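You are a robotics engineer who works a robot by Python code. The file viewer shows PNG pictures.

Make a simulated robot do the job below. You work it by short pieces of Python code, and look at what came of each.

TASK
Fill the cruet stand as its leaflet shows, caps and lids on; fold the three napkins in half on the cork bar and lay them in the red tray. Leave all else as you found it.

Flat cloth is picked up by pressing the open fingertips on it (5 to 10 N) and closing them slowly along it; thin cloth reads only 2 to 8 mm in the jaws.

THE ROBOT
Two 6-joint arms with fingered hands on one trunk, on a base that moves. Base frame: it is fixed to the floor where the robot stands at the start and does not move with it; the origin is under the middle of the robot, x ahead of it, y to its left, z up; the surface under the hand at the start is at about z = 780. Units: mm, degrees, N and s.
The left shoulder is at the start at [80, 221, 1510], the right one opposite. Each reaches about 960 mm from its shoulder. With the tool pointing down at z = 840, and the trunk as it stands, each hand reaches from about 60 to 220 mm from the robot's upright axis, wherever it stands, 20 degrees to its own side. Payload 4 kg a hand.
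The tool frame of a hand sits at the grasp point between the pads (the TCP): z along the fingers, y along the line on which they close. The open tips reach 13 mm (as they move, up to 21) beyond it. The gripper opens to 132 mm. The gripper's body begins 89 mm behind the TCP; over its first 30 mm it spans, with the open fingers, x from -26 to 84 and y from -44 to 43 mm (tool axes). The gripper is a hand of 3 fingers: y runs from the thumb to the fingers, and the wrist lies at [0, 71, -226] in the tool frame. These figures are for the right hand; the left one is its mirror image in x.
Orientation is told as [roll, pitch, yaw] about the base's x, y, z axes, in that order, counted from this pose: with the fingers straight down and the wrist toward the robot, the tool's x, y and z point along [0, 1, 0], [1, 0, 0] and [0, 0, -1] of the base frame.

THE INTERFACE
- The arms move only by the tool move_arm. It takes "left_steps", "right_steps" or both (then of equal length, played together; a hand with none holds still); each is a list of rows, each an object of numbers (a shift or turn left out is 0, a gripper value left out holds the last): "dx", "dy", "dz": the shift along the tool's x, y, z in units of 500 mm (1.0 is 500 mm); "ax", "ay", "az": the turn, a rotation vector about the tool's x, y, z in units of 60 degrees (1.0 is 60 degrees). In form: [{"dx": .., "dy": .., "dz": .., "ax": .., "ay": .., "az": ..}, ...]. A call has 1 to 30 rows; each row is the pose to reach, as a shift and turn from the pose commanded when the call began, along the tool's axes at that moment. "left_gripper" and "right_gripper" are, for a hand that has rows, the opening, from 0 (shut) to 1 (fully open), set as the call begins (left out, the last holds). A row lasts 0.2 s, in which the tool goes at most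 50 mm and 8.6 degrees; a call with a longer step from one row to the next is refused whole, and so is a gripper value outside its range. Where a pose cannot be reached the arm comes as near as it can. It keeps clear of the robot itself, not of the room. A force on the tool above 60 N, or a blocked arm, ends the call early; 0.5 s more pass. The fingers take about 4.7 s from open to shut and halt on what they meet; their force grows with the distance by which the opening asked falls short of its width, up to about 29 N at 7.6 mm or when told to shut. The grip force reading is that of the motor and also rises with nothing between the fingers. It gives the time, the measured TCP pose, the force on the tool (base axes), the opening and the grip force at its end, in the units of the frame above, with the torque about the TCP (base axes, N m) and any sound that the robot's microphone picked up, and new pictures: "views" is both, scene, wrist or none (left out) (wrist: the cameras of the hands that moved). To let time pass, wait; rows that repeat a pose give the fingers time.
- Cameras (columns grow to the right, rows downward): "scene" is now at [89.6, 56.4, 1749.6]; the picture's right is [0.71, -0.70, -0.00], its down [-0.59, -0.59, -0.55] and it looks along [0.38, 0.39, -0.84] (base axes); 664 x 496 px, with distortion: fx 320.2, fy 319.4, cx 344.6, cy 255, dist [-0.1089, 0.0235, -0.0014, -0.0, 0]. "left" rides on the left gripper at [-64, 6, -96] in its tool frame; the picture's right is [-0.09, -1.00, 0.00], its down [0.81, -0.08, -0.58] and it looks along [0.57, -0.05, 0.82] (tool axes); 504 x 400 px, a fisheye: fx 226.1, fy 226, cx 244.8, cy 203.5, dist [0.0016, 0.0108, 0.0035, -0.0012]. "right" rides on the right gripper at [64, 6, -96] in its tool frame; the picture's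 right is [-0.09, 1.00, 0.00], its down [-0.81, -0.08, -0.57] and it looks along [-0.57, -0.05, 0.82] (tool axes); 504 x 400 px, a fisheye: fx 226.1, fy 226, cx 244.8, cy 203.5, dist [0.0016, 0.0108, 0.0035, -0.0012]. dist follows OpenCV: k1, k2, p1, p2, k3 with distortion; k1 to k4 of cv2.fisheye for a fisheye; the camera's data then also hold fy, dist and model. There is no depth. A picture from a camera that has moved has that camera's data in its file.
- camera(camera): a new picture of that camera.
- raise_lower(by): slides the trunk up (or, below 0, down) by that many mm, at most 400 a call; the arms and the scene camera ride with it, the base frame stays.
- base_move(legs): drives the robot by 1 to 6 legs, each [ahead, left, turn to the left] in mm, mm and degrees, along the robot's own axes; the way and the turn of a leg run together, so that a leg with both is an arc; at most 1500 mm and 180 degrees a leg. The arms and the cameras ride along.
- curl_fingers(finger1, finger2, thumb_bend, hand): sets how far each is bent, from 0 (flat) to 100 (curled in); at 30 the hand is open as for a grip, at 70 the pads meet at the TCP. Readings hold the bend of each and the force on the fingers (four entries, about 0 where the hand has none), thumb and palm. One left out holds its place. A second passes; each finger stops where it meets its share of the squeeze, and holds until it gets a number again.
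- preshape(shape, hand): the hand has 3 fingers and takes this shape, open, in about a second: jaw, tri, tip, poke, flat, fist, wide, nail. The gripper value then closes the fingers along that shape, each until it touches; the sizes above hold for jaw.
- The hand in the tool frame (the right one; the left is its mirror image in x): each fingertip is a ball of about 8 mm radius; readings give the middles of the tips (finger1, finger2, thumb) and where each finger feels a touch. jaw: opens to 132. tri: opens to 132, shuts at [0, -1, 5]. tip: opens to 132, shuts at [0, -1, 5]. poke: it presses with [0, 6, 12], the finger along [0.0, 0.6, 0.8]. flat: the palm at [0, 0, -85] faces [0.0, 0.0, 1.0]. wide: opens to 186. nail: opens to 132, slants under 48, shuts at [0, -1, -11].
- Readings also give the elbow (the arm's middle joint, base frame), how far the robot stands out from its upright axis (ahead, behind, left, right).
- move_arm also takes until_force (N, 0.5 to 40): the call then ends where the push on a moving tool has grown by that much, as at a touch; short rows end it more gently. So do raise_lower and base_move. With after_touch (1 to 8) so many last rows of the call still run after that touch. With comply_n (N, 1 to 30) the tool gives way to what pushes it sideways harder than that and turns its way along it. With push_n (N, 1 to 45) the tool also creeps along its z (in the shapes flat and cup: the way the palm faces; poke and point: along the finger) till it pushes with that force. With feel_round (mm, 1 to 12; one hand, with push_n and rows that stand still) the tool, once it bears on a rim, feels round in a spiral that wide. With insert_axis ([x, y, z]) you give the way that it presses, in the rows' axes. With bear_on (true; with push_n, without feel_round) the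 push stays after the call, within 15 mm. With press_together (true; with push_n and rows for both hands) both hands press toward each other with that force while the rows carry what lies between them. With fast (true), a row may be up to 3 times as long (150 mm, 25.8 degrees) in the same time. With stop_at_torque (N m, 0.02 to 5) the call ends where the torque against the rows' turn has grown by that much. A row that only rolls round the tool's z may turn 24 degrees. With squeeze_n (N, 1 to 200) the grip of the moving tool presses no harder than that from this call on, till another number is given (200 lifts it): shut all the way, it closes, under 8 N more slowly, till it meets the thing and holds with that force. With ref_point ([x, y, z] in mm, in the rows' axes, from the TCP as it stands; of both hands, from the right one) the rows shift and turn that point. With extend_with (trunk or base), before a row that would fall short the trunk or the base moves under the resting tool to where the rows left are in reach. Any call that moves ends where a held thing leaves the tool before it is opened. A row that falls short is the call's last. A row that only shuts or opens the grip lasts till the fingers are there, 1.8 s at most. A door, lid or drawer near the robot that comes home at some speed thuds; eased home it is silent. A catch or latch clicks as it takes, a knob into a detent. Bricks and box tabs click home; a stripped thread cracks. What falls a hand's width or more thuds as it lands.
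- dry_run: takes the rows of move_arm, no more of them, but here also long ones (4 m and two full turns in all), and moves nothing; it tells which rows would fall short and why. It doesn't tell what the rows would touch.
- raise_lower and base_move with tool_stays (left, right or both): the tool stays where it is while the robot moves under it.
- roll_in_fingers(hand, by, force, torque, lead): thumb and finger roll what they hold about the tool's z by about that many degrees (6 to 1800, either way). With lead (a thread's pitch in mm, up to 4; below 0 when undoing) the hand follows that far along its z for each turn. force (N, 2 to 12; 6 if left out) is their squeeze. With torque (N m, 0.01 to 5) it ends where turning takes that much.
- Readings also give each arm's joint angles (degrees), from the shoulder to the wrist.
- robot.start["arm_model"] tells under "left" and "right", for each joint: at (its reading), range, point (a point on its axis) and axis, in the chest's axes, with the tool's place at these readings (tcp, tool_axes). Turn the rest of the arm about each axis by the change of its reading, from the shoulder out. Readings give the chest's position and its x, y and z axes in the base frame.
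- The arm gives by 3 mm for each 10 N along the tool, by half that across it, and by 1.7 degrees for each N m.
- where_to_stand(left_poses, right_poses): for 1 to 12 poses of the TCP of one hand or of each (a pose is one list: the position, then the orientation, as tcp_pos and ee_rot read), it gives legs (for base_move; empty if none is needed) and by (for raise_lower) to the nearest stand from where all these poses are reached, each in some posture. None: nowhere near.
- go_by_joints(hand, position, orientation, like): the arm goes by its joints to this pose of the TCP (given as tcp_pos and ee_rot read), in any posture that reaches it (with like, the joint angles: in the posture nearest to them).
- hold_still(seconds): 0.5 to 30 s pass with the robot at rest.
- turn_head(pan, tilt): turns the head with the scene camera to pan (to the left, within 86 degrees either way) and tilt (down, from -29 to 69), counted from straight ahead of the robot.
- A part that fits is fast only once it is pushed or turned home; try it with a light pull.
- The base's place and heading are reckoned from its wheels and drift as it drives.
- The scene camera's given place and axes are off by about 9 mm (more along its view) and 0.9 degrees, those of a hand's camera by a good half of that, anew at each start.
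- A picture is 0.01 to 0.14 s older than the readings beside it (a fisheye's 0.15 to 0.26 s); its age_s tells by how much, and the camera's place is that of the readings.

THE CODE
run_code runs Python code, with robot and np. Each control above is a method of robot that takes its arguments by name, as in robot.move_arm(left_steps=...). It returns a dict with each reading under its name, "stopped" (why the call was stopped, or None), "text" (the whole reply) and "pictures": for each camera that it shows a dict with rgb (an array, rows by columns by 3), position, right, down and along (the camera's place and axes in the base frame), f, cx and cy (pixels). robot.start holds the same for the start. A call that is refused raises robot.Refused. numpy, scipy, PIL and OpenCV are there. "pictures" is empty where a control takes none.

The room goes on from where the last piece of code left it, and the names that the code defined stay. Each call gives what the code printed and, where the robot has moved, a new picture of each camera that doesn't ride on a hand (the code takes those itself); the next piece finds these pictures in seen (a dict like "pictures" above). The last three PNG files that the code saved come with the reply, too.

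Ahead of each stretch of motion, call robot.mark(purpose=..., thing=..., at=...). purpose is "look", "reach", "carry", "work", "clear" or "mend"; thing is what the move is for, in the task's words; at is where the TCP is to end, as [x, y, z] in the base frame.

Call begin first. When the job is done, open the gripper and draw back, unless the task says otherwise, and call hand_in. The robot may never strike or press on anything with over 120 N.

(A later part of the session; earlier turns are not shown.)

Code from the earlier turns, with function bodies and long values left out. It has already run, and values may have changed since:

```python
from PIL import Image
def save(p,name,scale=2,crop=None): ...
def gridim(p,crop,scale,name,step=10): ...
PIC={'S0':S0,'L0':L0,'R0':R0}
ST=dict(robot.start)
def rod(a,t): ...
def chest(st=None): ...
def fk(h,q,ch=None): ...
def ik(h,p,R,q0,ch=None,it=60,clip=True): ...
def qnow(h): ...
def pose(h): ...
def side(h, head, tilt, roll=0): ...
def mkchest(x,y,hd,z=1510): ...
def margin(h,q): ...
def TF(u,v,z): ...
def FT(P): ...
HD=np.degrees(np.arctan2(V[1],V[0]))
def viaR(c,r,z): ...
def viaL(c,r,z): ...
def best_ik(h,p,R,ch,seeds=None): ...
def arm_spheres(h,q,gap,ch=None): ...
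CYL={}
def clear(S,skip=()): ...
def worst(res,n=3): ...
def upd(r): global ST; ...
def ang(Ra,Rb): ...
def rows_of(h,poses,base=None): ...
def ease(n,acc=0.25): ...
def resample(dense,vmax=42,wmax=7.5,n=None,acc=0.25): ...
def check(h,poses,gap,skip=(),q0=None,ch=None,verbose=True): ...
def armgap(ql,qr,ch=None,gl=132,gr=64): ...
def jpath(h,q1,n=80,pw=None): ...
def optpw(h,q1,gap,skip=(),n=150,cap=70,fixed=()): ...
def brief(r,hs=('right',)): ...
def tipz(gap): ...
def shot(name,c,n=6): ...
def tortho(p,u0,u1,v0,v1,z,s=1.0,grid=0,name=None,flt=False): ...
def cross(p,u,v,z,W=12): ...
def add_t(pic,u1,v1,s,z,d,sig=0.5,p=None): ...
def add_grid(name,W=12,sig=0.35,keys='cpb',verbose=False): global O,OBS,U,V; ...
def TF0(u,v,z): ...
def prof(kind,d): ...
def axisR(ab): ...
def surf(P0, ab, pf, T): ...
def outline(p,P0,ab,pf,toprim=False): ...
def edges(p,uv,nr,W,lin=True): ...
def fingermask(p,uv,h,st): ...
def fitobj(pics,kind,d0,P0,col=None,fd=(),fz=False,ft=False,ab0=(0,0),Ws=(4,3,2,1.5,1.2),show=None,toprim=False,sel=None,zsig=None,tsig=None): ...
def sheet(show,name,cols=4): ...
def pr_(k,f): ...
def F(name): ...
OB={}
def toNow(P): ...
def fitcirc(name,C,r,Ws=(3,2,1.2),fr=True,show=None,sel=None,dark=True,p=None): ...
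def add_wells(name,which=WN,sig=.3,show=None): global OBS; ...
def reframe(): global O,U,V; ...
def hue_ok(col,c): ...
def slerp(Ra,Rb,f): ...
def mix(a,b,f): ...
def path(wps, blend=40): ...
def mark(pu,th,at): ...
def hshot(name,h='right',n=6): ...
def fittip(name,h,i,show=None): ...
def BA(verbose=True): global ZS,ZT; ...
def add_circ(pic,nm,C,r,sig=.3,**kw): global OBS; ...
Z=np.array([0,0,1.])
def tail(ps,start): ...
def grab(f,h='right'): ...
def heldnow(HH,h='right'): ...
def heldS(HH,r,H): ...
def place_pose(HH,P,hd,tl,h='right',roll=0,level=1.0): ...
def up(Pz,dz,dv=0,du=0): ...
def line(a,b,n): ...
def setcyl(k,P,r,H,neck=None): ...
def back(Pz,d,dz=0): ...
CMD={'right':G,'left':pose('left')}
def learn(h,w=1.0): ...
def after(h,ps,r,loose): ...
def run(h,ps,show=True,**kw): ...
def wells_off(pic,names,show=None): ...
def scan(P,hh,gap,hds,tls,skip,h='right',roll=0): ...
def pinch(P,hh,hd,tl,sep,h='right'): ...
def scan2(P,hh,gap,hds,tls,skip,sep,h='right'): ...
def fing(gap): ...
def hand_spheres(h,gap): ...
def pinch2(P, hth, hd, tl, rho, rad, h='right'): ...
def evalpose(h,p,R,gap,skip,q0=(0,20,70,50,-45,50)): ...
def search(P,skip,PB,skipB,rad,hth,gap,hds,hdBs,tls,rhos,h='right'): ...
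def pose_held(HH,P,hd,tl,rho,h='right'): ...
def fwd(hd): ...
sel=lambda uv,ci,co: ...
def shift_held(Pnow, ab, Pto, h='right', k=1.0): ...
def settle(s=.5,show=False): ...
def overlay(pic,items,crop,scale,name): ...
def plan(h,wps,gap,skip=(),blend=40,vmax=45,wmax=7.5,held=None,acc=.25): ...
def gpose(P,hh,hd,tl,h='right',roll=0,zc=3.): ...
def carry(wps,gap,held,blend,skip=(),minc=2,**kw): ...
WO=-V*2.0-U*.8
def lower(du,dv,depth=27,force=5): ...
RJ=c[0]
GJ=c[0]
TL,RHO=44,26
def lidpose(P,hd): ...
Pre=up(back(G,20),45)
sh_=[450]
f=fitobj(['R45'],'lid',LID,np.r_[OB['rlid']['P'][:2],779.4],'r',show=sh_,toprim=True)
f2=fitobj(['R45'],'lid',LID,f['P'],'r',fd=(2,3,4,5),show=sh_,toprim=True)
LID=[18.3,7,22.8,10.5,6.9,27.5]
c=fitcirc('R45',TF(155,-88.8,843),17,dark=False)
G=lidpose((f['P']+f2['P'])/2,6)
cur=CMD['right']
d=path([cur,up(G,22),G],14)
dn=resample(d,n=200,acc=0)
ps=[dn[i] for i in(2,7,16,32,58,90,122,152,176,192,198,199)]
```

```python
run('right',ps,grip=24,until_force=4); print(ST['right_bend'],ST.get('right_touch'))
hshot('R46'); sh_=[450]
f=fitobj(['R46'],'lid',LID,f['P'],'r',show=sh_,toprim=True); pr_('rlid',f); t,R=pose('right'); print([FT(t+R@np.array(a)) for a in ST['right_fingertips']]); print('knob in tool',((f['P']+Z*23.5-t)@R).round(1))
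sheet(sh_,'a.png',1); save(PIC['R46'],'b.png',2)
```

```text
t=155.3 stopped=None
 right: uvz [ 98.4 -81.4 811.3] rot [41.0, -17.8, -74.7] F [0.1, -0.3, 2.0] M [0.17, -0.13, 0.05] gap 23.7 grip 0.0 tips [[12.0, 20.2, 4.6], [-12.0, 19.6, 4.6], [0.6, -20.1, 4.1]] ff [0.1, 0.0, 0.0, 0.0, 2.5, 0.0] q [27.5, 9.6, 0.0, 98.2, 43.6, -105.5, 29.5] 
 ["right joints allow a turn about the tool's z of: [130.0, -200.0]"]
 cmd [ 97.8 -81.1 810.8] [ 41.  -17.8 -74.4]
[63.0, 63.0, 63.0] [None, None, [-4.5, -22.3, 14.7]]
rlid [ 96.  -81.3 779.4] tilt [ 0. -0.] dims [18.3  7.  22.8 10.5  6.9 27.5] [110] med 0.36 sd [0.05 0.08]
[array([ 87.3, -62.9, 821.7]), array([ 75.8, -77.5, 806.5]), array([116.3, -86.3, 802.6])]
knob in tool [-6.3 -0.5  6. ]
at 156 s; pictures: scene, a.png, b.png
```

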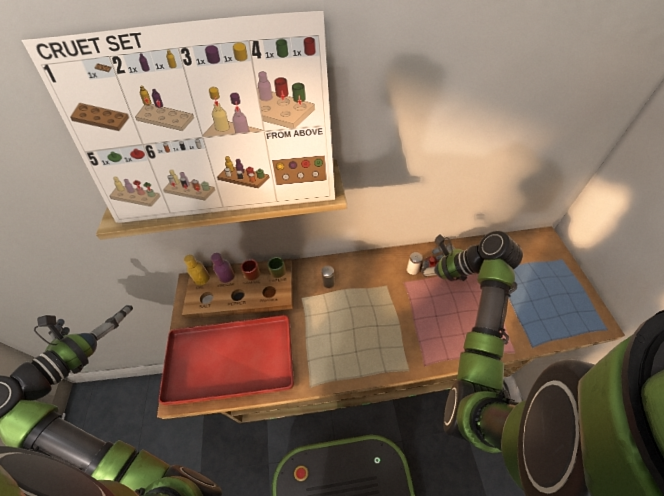

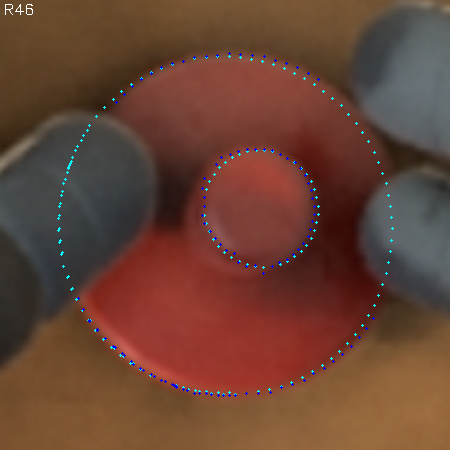

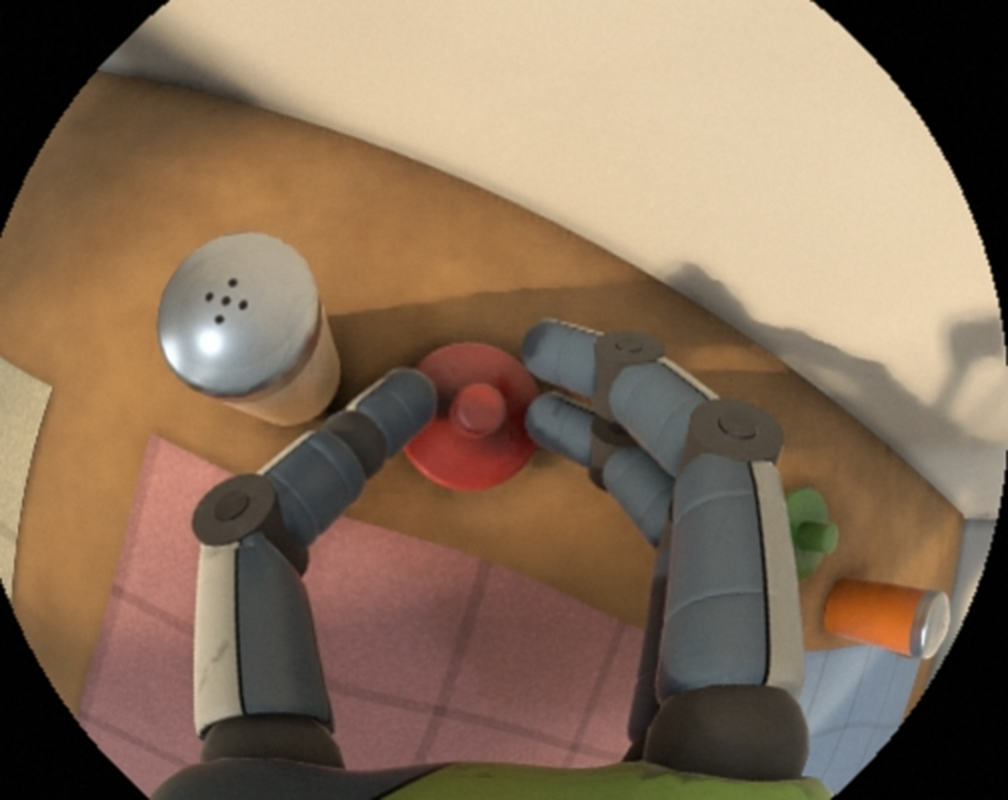

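```python
r=upd(robot.curl_fingers(finger2=70,thumb_bend=68.3,hand='right')); brief(r); print(r['right_bend'],r.get('right_touch'))
hshot('R47'); sh_=[450]
f1=fitobj(['R47'],'lid',LID,f['P'],'r',show=sh_,toprim=True); pr_('rlid',f1)
f2=fitobj(['R47'],'lid',LID,f1['P'],'r',ft=True,show=sh_,toprim=True); pr_('rlid',f2)
sheet(sh_,'a.png',2); save(PIC['R47'],'b.png',2)
```

```text
t=157.2 stopped=None
 right: uvz [ 97.7 -81.1 811.1] rot [40.9, -17.8, -74.4] F [-0.7, -2.4, 1.7] M [0.21, -0.2, 0.12] gap 23.4 grip 2.8 tips [[12.0, 20.2, 4.6], [-11.9, 18.2, 8.1], [-0.3, -17.0, 5.4]] ff [0.1, 2.2, 0.0, 0.0, 2.8, 0.0] q [27.5, 9.8, 0.0, 98.0, 43.6, -105.7, 29.2] 
 []
[63.0, 63.0, 67.0] [None, [-16.1, 18.1, 17.3], [-5.6, -17.7, 14.5]]
rlid [ 95.4 -80.9 779.4] tilt [ 0. -0.] dims [18.3  7.  22.8 10.5  6.9 27.5] [87] med 0.23 sd [0.04 0.09]
rlid [ 94.1 -81.5 779.4] tilt [-6.8  4. ] dims [18.3  7.  22.8 10.5  6.9 27.5] [90] med 0.16 sd [0.08 0.13 0.01 0.  ]
at 157 s; pictures: scene, a.png, b.png
```

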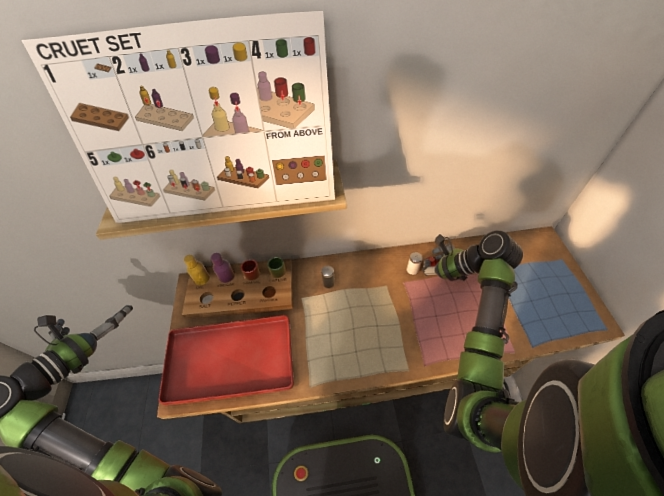

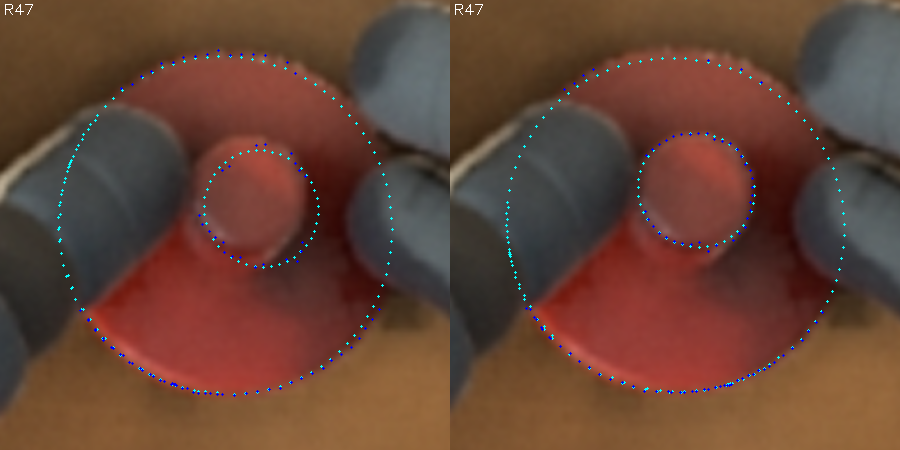

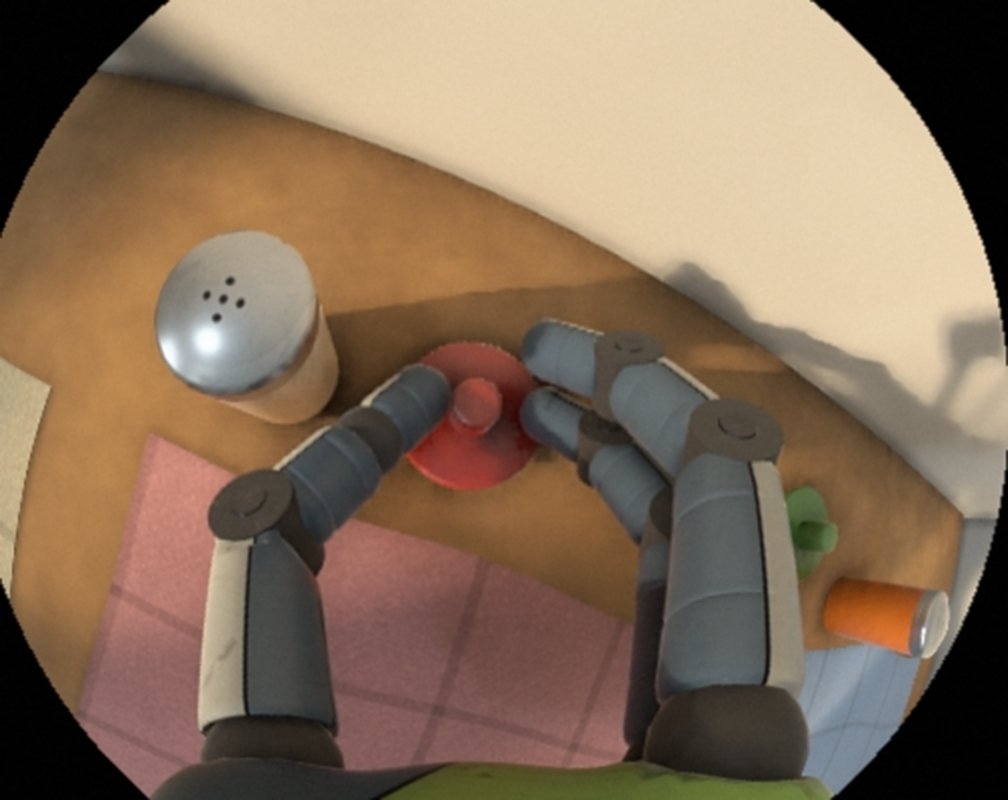

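```python
mark('mend','red lid',CMD['right'][0]+Z*3)
cur=CMD['right']; run('right',[up(cur,2.5),up(cur,3.2)],grip=23); settle(show=True); print(ST['right_bend'],ST.get('right_touch'))
hshot('R48'); sh_=[450]
f=fitobj(['R48'],'lid',LID,f['P'],'r',show=sh_,toprim=True); pr_('rlid',f); t,R=pose('right'); print([FT(t+R@np.array(a)) for a in ST['right_fingertips']]); print('knob in tool',((f['P']+Z*26-t)@R).round(1))
f2=fitobj(['R48'],'lid',LID,f['P'],'r',ft=True,fz=True,show=sh_,toprim=True); pr_('rlid',f2)
sheet(sh_,'a.png',2); save(PIC['R48'],'b.png',2)
```

```text
t=158.2 stopped=None
 right: uvz [ 97.6 -80.9 813.7] rot [40.9, -17.8, -74.2] F [0.0, -1.0, -1.0] M [0.12, -0.14, 0.08] gap 24.5 grip 0.0 tips [[12.0, 21.0, 5.2], [-11.9, 21.3, 6.0], [0.1, -21.1, 3.8]] ff [0.1, 0.0, 0.1, 0.1, 0.0, 0.0] q [27.6, 9.9, 0.0, 98.3, 43.6, -106.2, 29.4] 
 ["right joints allow a turn about the tool's z of: [130.0, -200.0]"]
 cmd [ 97.8 -81.1 814. ] [ 41.  -17.8 -74.4]
t=158.7 stopped=None
 right: uvz [ 97.4 -81.2 813.6] rot [40.9, -17.8, -74.2] F [0.2, -1.3, -0.8] M [0.15, -0.11, 0.12] gap 23.7 grip 0.0 tips [[11.5, 19.8, 4.6], [-12.1, 21.0, 4.9], [0.1, -21.1, 3.8]] ff [0.0, 0.0, 0.0, 0.1, 0.0, 0.0] q [27.6, 9.9, 0.0, 98.3, 43.7, -106.2, 29.4] 
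 []
[63.0, 63.0, 63.0] [None, [-16.1, 18.1, 17.3], [-5.6, -17.7, 14.5]]
rlid [ 95.1 -81.6 779.4] tilt [ 0. -0.] dims [18.3  7.  22.8 10.5  6.9 27.5] [121] med 0.3 sd [0.04 0.06]
[array([ 86.6, -63. , 823.5]), array([ 73.6, -76.3, 809. ]), array([115.8, -87.2, 804.5])]
knob in tool [-6.6 -0.7  5.4]
rlid [ 95.4 -81.6 779.8] tilt [ 1.2 -0.5] dims [18.3  7.  22.8 10.5  6.9 27.5] [117] med 0.2 sd [0.07 0.11 0.26 0.01 0.  ]
at 159 s; pictures: scene, a.png, b.png
```

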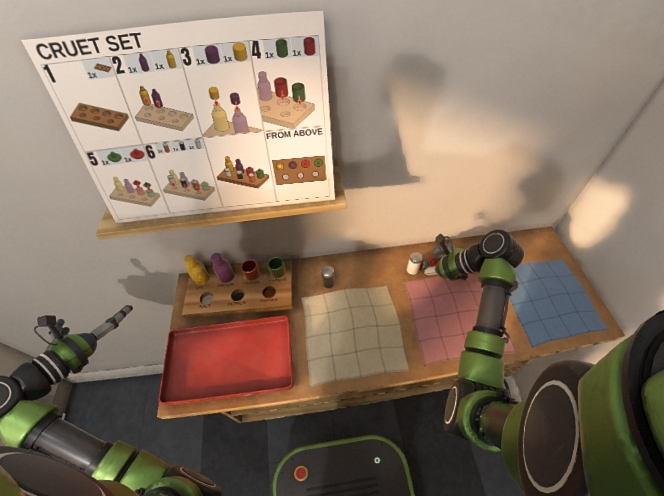

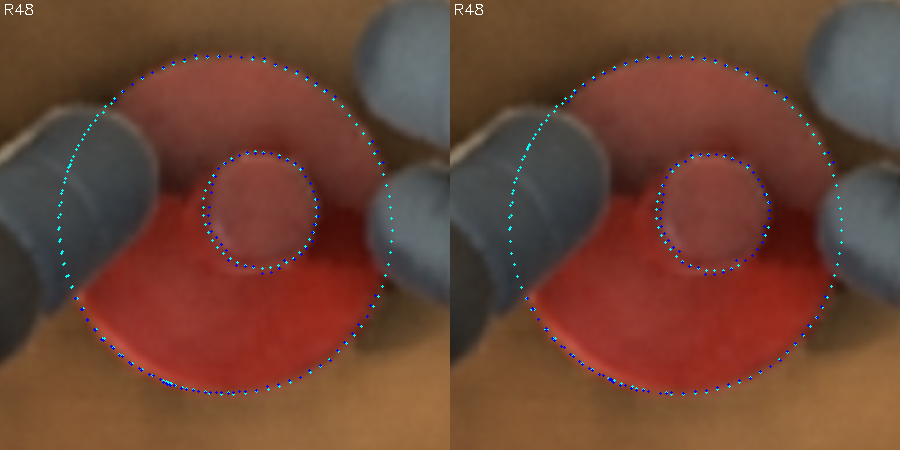

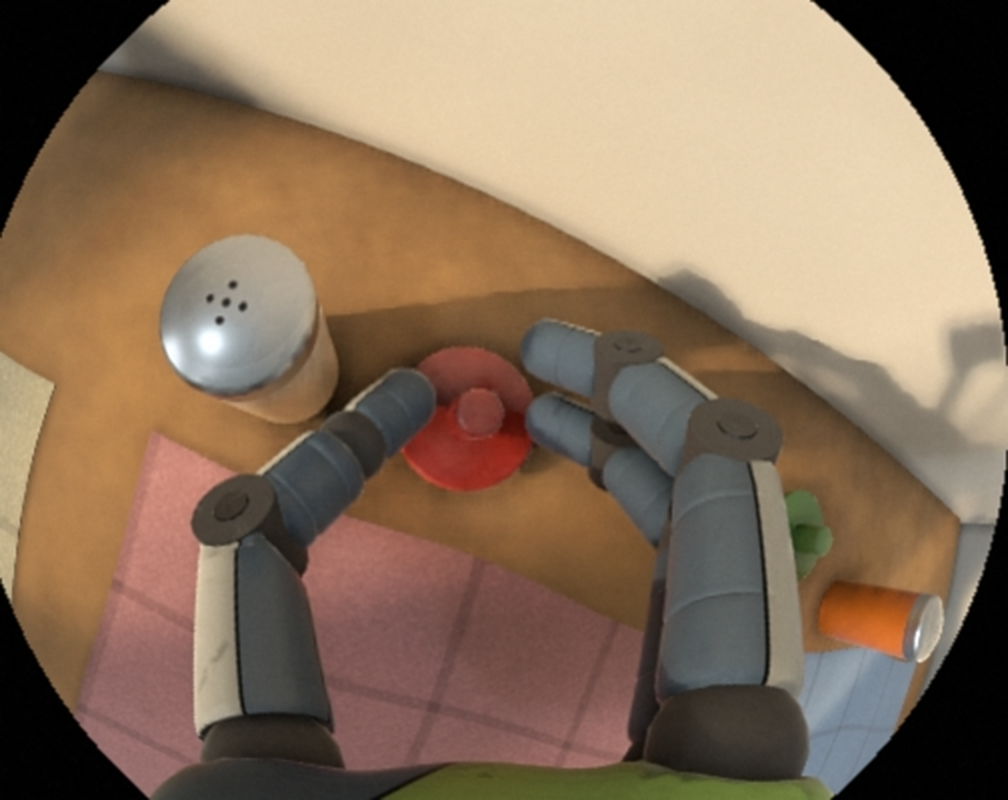

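```python
def upd(r):
    global ST
    for h in('left','right'): ST.pop(h+'_touch',None)
    for k,v in r.items():
        if k!='pictures': ST[k]=v
    return r
mark('reach','red lid',CMD['right'][0]-Z*2)
r=upd(robot.curl_fingers(finger2=66.5,thumb_bend=66,hand='right')); print(r['right_fingertips'],r['right_finger forces'])
run('right',[up(CMD['right'],-2.0)],show=False); print(FT(pose('right')[0]),ST['right_finger forces'])
r=upd(robot.curl_fingers(finger2=70,thumb_bend=68.3,hand='right')); brief(r); print(r['right_bend'],r.get('right_touch'))
hshot('R49'); sh_=[450]; t,R=pose('right'); print([FT(t+R@np.array(a)) for a in ST['right_fingertips']],[a and FT(t+R@np.array(a)) for a in r.get('right_touch',[])])
f1=fitobj(['R49'],'lid',LID,f['P'],'r',show=sh_,toprim=True); pr_('rlid',f1)
f2=fitobj(['R49'],'lid',LID,f1['P'],'r',ft=True,fz=True,show=sh_,toprim=True); pr_('rlid',f2)
sheet(sh_,'a.png',2); save(PIC['R49'],'b.png',2)
```

```text
[[11.5, 19.8, 4.6], [-12.0, 15.0, 5.2], [0.8, -15.6, 3.5]] [0.1, 0.1, 0.0, 0.1, 0.0, 0.0]
[ 97.6 -81.2 812. ] [0.0, 0.1, 0.0, 0.1, 0.1, 0.0]
t=161.3 stopped=None
 right: uvz [ 97.6 -81.4 812. ] rot [40.9, -17.8, -74.2] F [-0.2, -1.7, -0.1] M [0.15, -0.13, 0.13] gap 19.2 grip 5.2 tips [[11.5, 19.8, 4.6], [-12.3, 11.3, 7.8], [0.4, -12.8, 3.8]] ff [0.1, 5.0, 0.0, 0.0, 4.6, 0.0] q [27.6, 9.8, 0.0, 98.1, 43.6, -106.0, 29.2] 
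 []
[63.0, 68.0, 68.0] [None, [-8.1, 6.2, 7.2], [-2.4, -6.0, 4.8]]
[array([ 86.7, -63.2, 821.9]), array([ 82.2, -78.7, 802.2]), array([109. , -83.8, 805.6])] [None, array([ 88.7, -78.7, 803.7]), array([101.8, -82. , 805.2])]
rlid [ 95.3 -81.  779.4] tilt [ 0. -0.] dims [18.3  7.  22.8 10.5  6.9 27.5] [81] med 0.23 sd [0.04 0.09]
rlid [ 95.7 -81.  780.2] tilt [ 1.3 -0.3] dims [18.3  7.  22.8 10.5  6.9 27.5] [79] med 0.2 sd [0.07 0.15 0.25 0.01 0.  ]
at 161 s; pictures: scene, a.png, b.png
```

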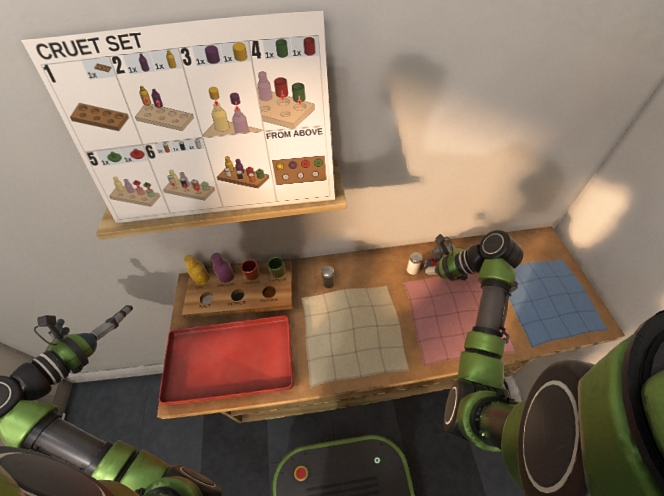

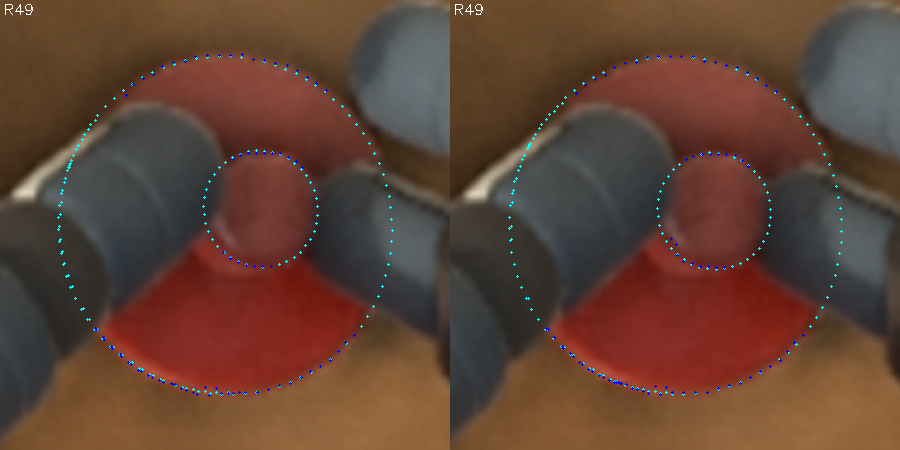

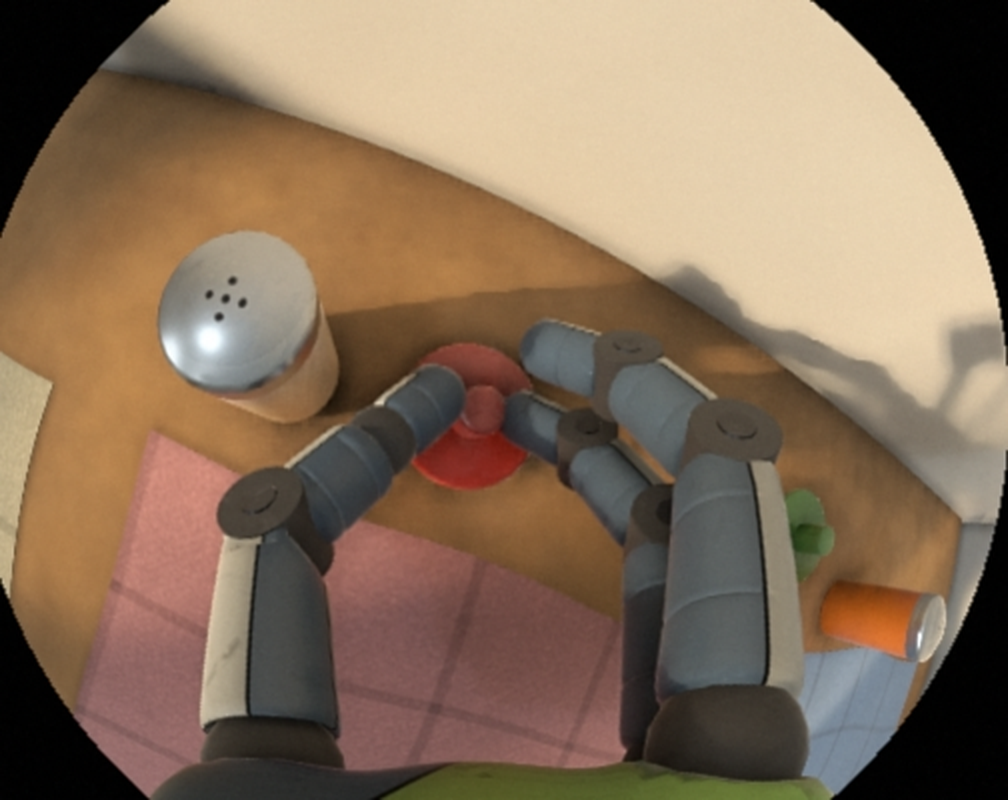

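```python
f1['P']=np.r_[(f1['P'][:2]+f2['P'][:2])/2,779.6]; HH=grab(f1); CYL.pop('rlid'); CYL.pop('rlidN')
mark('carry','red lid',np.r_[RJ[:2],868])
cur=CMD['right']; run('right',tail(line(cur,up(cur,20,0,-2),3),cur)); 
hshot('R50'); P,ab=heldnow(HH); print('expected',FT(P)); sh_=[450]
f2=fitobj(['R50'],'lid',LID,P,'r',ft=True,fz=True,show=sh_,toprim=True); pr_('rlid',f2)
sheet(sh_,'a.png',1); save(PIC['R50'],'b.png',2)
```

```text
t=162.6 stopped=None
 right: uvz [ 95.5 -81.2 831.6] rot [40.9, -17.8, -74.2] F [-0.4, -1.8, -1.6] M [0.2, -0.23, 0.15] gap 19.3 grip 4.8 tips [[11.5, 19.8, 4.6], [-12.3, 11.3, 7.8], [0.4, -12.8, 3.8]] ff [0.1, 5.0, 0.0, 0.1, 4.9, 0.0] q [27.8, 10.7, 0.0, 100.4, 44.3, -108.4, 31.3] 
 ["right joints allow a turn about the tool's z of: [130.0, -200.0]"]
 cmd [ 95.7 -81.  832. ] [ 41.  -17.8 -74.4]
expected [ 93.4 -80.8 799.2]
rlid [ 93.1 -80.3 798.1] tilt [ 0.6 -1.7] dims [18.3  7.  22.8 10.5  6.9 27.5] [76] med 0.22 sd [0.08 0.17 0.37 0.01 0.01]
at 163 s; pictures: scene, a.png, b.png
```

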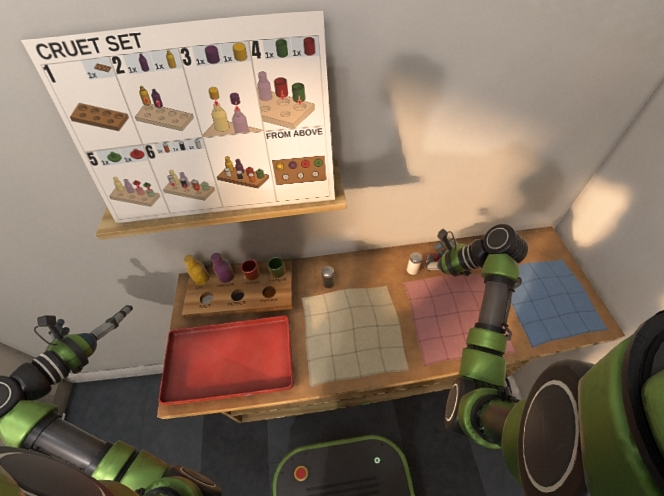

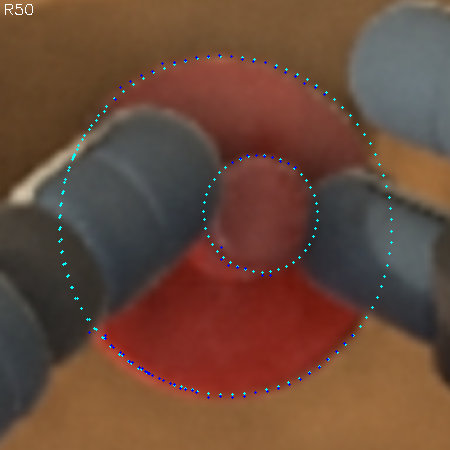

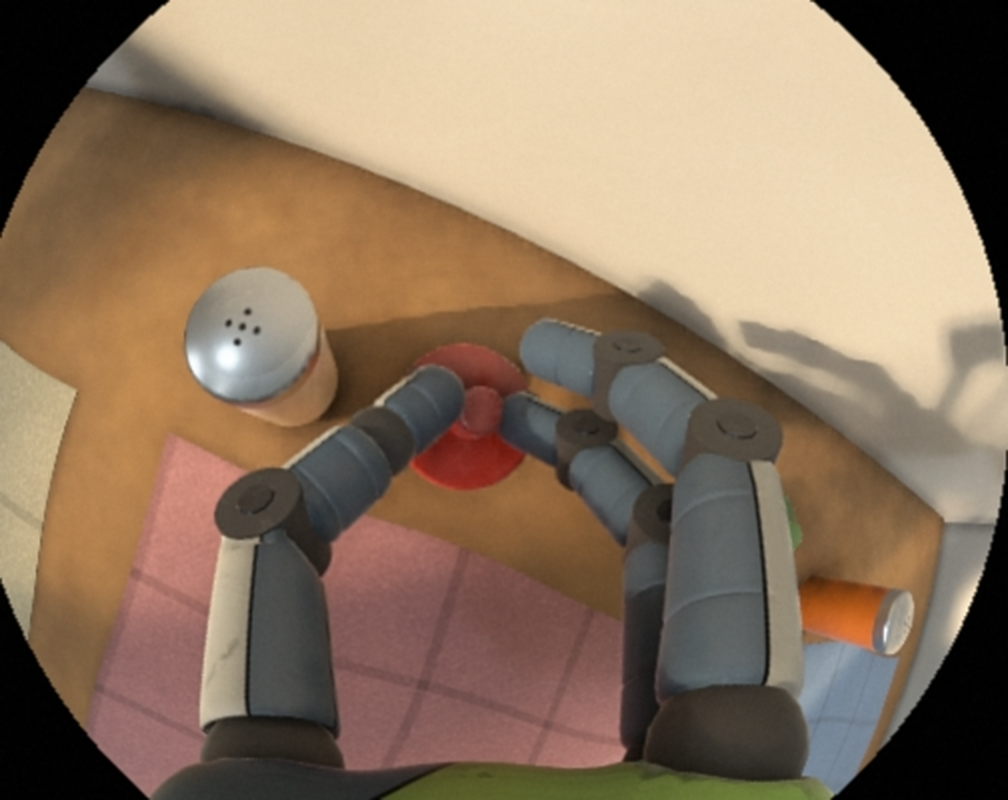

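```python
REL={}
for pic in('R43','R44'):
    o=wells_off(pic,['Wsalt','Wpap']); c=fitcirc(pic,RJ,19,dark=False); print(pic,'red',FT(c[0]-o),c[1:])
c=fitcirc('R44',GJ,19,dark=False); REL['g']=c[0]-o; print('green',FT(REL['g']))
o=wells_off('R40',['Wsalt','Wpep','Wpap']); REL['r']=RJ-o; print('red',FT(REL['r']))
f2['P'][2]+=.5; f2['ab']*=.6; HH=grab(f2)
def heldL(HH): 
    a=HH['a']; e1=np.cross(a,[0,1,0]); e1/=np.linalg.norm(e1); e2=np.cross(a,e1)
    return np.array([np.r_[HH['P']+a*5+17*(np.cos(t)*e1+np.sin(t)*e2),6] for t in np.linspace(0,2*np.pi,10,endpoint=False)])
Hv=pose_held(HH,np.r_[(REL['r']+WO)[:2],850],6,TL,RHO); cur=CMD['right']
w1=(cur[0]+Z*62,slerp(cur[1],side('right',HD-12,TL,-RHO),.8)); w2=up(Hv,28,-45,-70)
ps=carry([w1,w2,Hv],(24,10,10),heldL(HH),[40,45],vmax=42,acc=.2)
run('right',ps); settle()
hshot('R51',n=12); hshot('L51','left',n=12); P,ab=heldnow(HH); print('expected',FT(P)); sh_=[450]
f2=fitobj(['R51'],'lid',LID,P,None,ft=True,fz=True,zsig=.7,show=sh_,toprim=True,Ws=(2,1.5,1.2)); pr_('rlid',f2)
o=wells_off('R51',['Wsalt','Wpep','Wpap']); print('jar',FT(REL['r']+o))
sheet(sh_,'a.png',1); save(PIC['R51'],'b.png',2)
overlay('L51',[('lid',LID,f2['P'],f2['ab'],(0,255,255)),('jar',[22,53],np.r_[(REL['r']+o)[:2],790],(0,0),(255,255,0))],(425,150,495,220),14,'c.png')
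```

```text
R43 Wsalt [-0.8 -1.5  0. ] [18.04 60.    0.07]
   R43 Wpap [-0.7 -1.7  0. ] [18.22 60.    0.08]
R43 red [609.6 -43.6 842. ] (np.float64(18.848518434421415), 60, 0.08437974017739738)
   R44 Wsalt [-0.1 -1.6  0. ] [18.04 60.    0.11]
   R44 Wpap [-0.5 -1.8  0. ] [18.3  57.    0.09]
R44 red [609.8 -43.5 842. ] (np.float64(18.923304231993132), 60, 0.09746336782654824)
green [536.9 -46.7 842. ]
   R40 Wsalt [-1.4 -1.   0. ] [18.22 60.    0.07]
   R40 Wpep [-1.7 -1.2  0. ] [18.1  29.    0.12]
   R40 Wpap [-1.8 -1.2  0. ] [18.27 51.    0.1 ]
red [609.5 -43.4 842. ]
right 66 rows; ik err 0.0 clear [('shelf', 4), ('salt', 11), ('wall', 21), ('leaf', 21)] q end [-36.0, 26.0, 87.0, 20.0, -78.0, 82.0] min|j6| 78.0 margin 7 max dq 2.9
 held clear [('rjar', 6), ('salt', 17), ('gjar', 18), ('wall', 25)]
 rows 19
t=167.3 stopped=None
 right: uvz [610.7 -45.  882.2] rot [39.8, -17.9, -74.2] F [-0.8, -1.7, -2.0] M [0.21, -0.32, 0.12] gap 19.2 grip 5.1 tips [[12.4, 18.7, 4.6], [-12.3, 11.3, 7.8], [0.4, -12.8, 3.8]] ff [0.0, 4.9, 0.0, 0.0, 4.9, 0.0] q [-36.1, 26.0, 0.0, 87.2, 20.1, -77.4, 82.1] 
 ["right joints allow a turn about the tool's z of: [70.0, -270.0]"]
 cmd [611.2 -45.4 882.7] [ 39.8 -17.7 -74. ]
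expected [607.9 -44.6 849.2]
rlid [608.9 -45.1 848.9] tilt [3.9 0.1] dims [18.3  7.  22.8 10.5  6.9 27.5] [71] med 0.24 sd [0.08 0.17 0.3  0.01 0.01]
   R51 Wsalt [-0.9 -1.5  0. ] [18.23 60.    0.08]
   R51 Wpap [-0.9 -1.7  0. ] [18.21 59.    0.09]
jar [608.7 -45.  842. ]
at 168 s; pictures: scene, a.png, b.png, c.png
```

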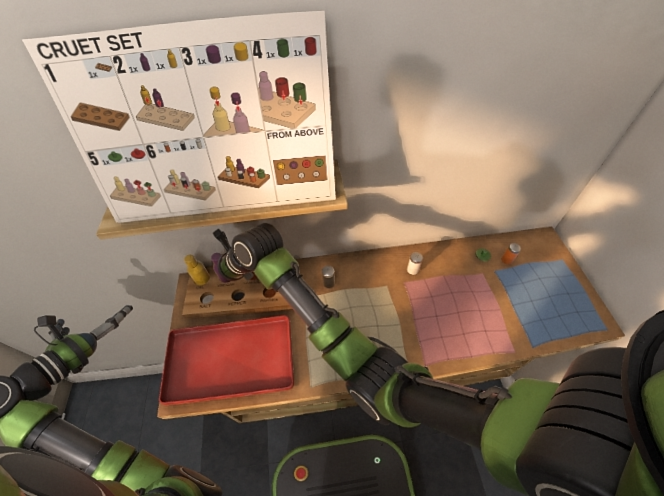

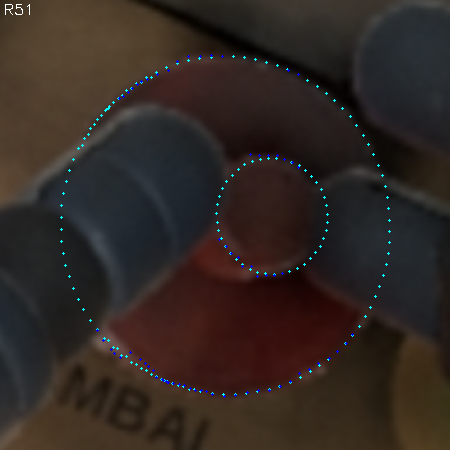

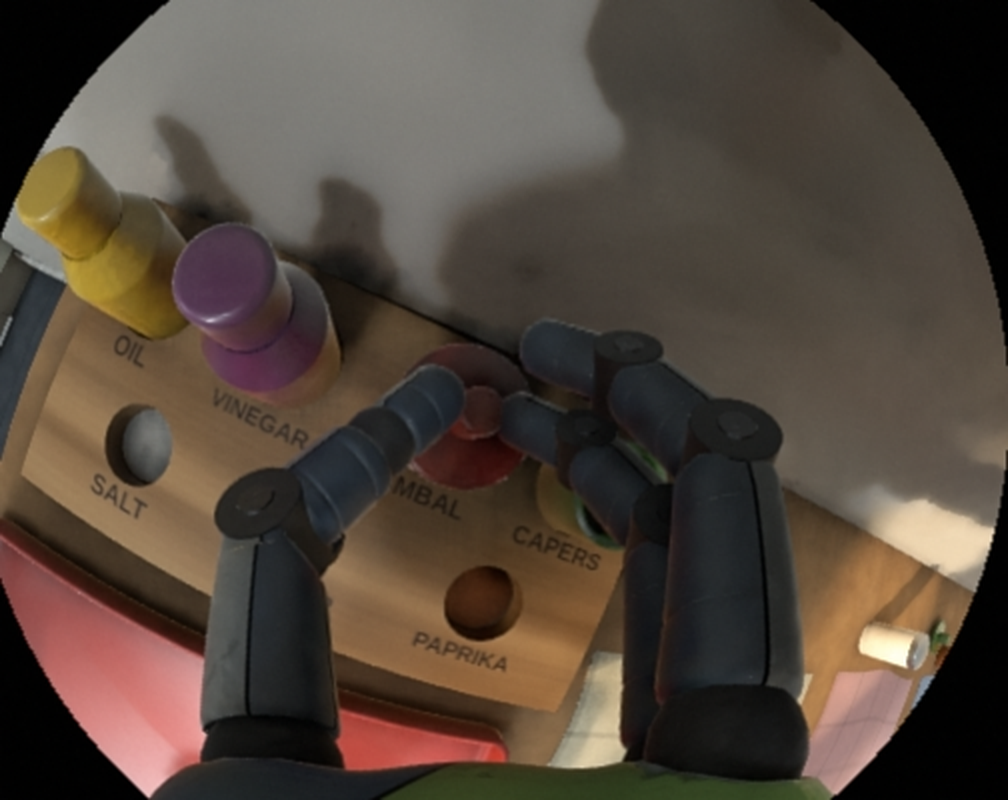

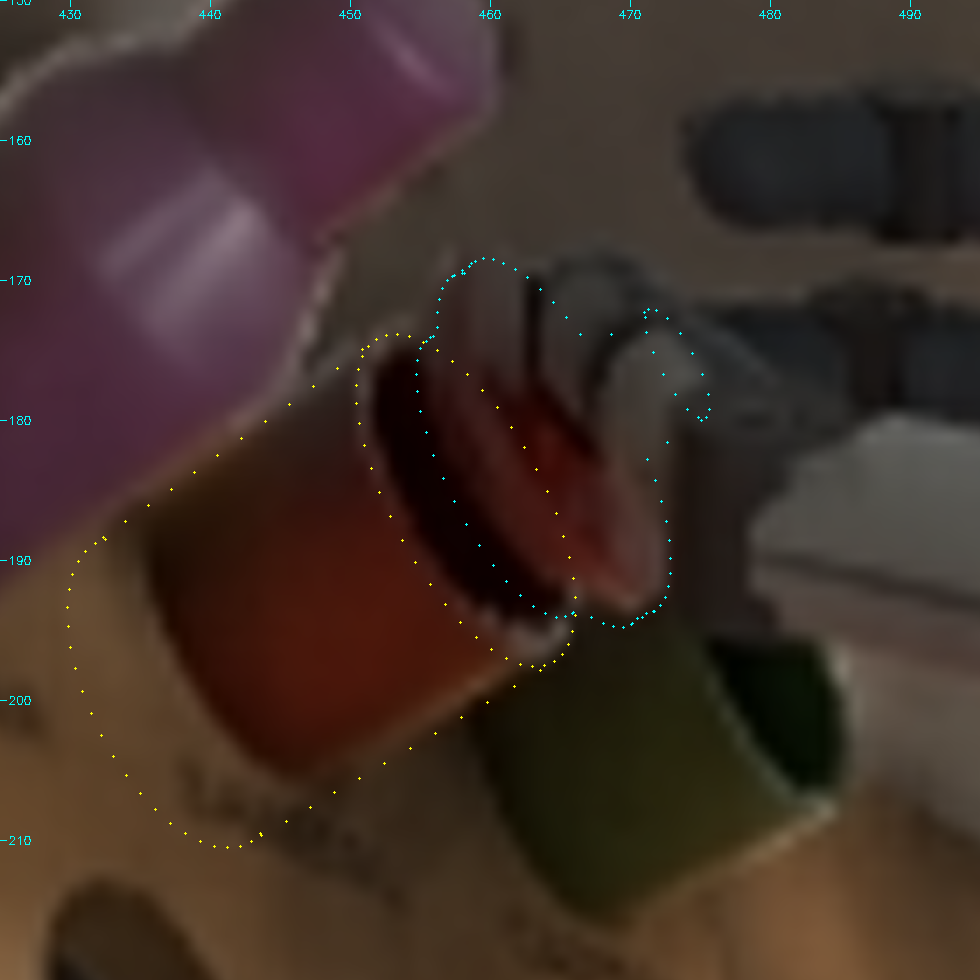

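```python
HH=grab(f2); mark('work','red lid',CMD['right'][0]-Z*14)
T=shift_held(f2['P'],f2['ab'],TF(608.9,-45.0,845.5),k=.45)
r=run('right',[T]+line(T,up(T,-14),7),until_force=5); print('bottom',FT(heldnow(HH)[0]),r.get('right_touch'))
hshot('R52'); hshot('L52','left'); sh_=[450]
f3=fitobj(['R52'],'lid',LID,heldnow(HH)[0],None,ft=True,fz=True,zsig=2,show=sh_,toprim=True,Ws=(3,2,1.5,1.2)); pr_('rlid',f3)
sheet(sh_,'a.png',1); gridim(PIC['L52'],(425,150,495,220),12,'c.png')
```

```text
t=170.0 stopped=None
 right: uvz [612.4 -45.7 866.9] rot [38.9, -19.2, -73.9] F [-0.5, -1.1, 2.6] M [0.1, -0.2, 0.09] gap 18.9 grip 4.7 tips [[12.4, 18.7, 4.6], [-12.0, 11.6, 5.6], [0.1, -12.7, 3.8]] ff [0.0, 5.3, 0.0, 0.0, 5.3, 0.0] q [-36.7, 26.1, 0.0, 84.8, 18.9, -76.1, 81.8] 
 ["right joints allow a turn about the tool's z of: [70.0, -270.0]"]
 cmd [612.2 -45.4 865.6] [ 39.  -19.3 -73.8]
bottom [609.8 -46.  833.7] [None, [-8.6, 5.7, 5.6], [-3.2, -6.3, 3.9]]
rlid [609.7 -45.1 835.1] tilt [ 0.1 -1.6] dims [18.3  7.  22.8 10.5  6.9 27.5] [78] med 0.27 sd [0.09 0.27 0.34 0.01 0.  ]
at 170 s; pictures: scene, a.png, c.png
```

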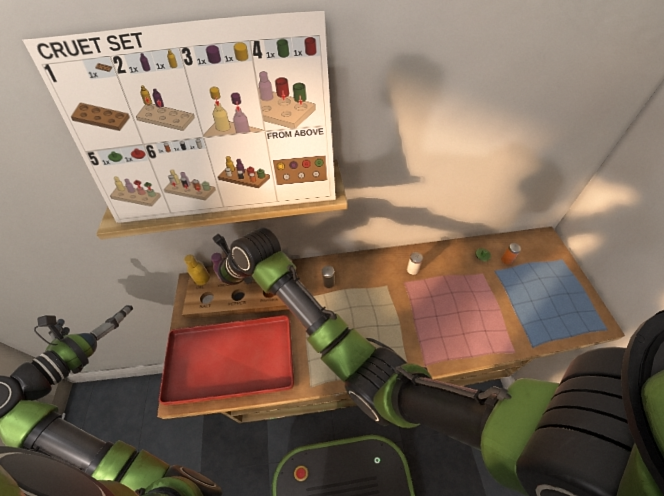

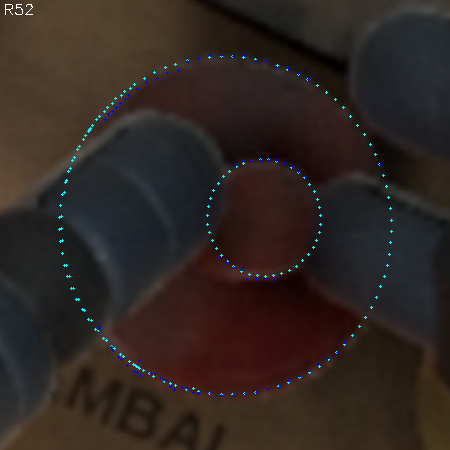

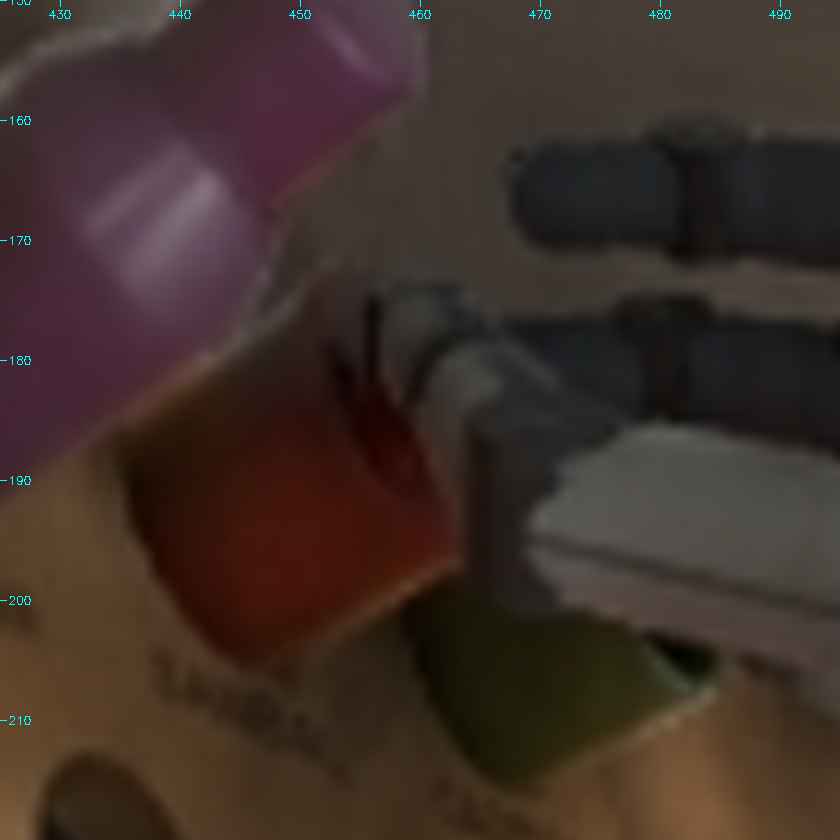

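```python
cur=CMD['right']; Z0=cur[0][2]
r=run('right',line(cur,up(cur,-18),9),until_force=18); print(r.get('right_touch'))
hshot('L53','left'); hshot('R53')
cur=CMD['right']; run('right',line(cur,up(cur,6),3),show=False); settle(show=True)
hshot('L54','left'); hshot('R54')
a=gridim(PIC['L53'],(425,150,495,220),9,None); b=gridim(PIC['L54'],(425,150,495,220),9,None); Image.fromarray(np.hstack([a,b])).save('c.png')
a=gridim(PIC['R53'],(190,160,290,260),6,None); b=gridim(PIC['R54'],(190,160,290,260),6,None); Image.fromarray(np.hstack([a,b])).save('b.png')
```

```text
t=172.2 stopped=stopped in row 9 (right hand): the force on the tool changed by as much as was asked; the commanded pose now lies on the row's line, as far along as the tool got
 right: uvz [613.3 -44.6 865. ] rot [39.9, -19.0, -74.2] F [-0.1, -2.3, 4.1] M [0.18, -0.16, 0.12] gap 19.2 grip 4.0 tips [[12.4, 18.7, 4.6], [-12.1, 11.0, 6.9], [0.0, -13.4, 3.9]] ff [0.0, 3.3, 0.1, 0.1, 5.2, 0.0] q [-36.7, 25.7, 0.0, 84.7, 19.0, -74.8, 81.4] 
 ["right joints allow a turn about the tool's z of: [70.0, -270.0]", "stopped in row 9 (right hand): the force on the tool changed by as much as was asked; the commanded pose now lies on the row's line, as far along as the tool got"]
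 cmd [612.2 -45.4 865. ] [ 39.9 -19.  -74.2]
[None, [-9.0, 5.6, 6.6], [-3.9, -8.7, 8.9]]
t=173.8 stopped=None
 right: uvz [612.  -45.7 869.2] rot [39.0, -19.4, -74.0] F [-0.6, -1.8, -0.8] M [0.16, -0.24, 0.11] gap 23.1 grip 3.1 tips [[12.4, 18.7, 4.6], [-12.3, 7.9, 5.9], [0.3, -16.8, 6.0]] ff [0.0, 3.7, 0.0, 0.0, 3.0, 0.0] q [-36.8, 26.1, 0.0, 85.1, 18.6, -76.5, 81.9] 
 []
at 174 s; pictures: scene, c.png, b.png
```

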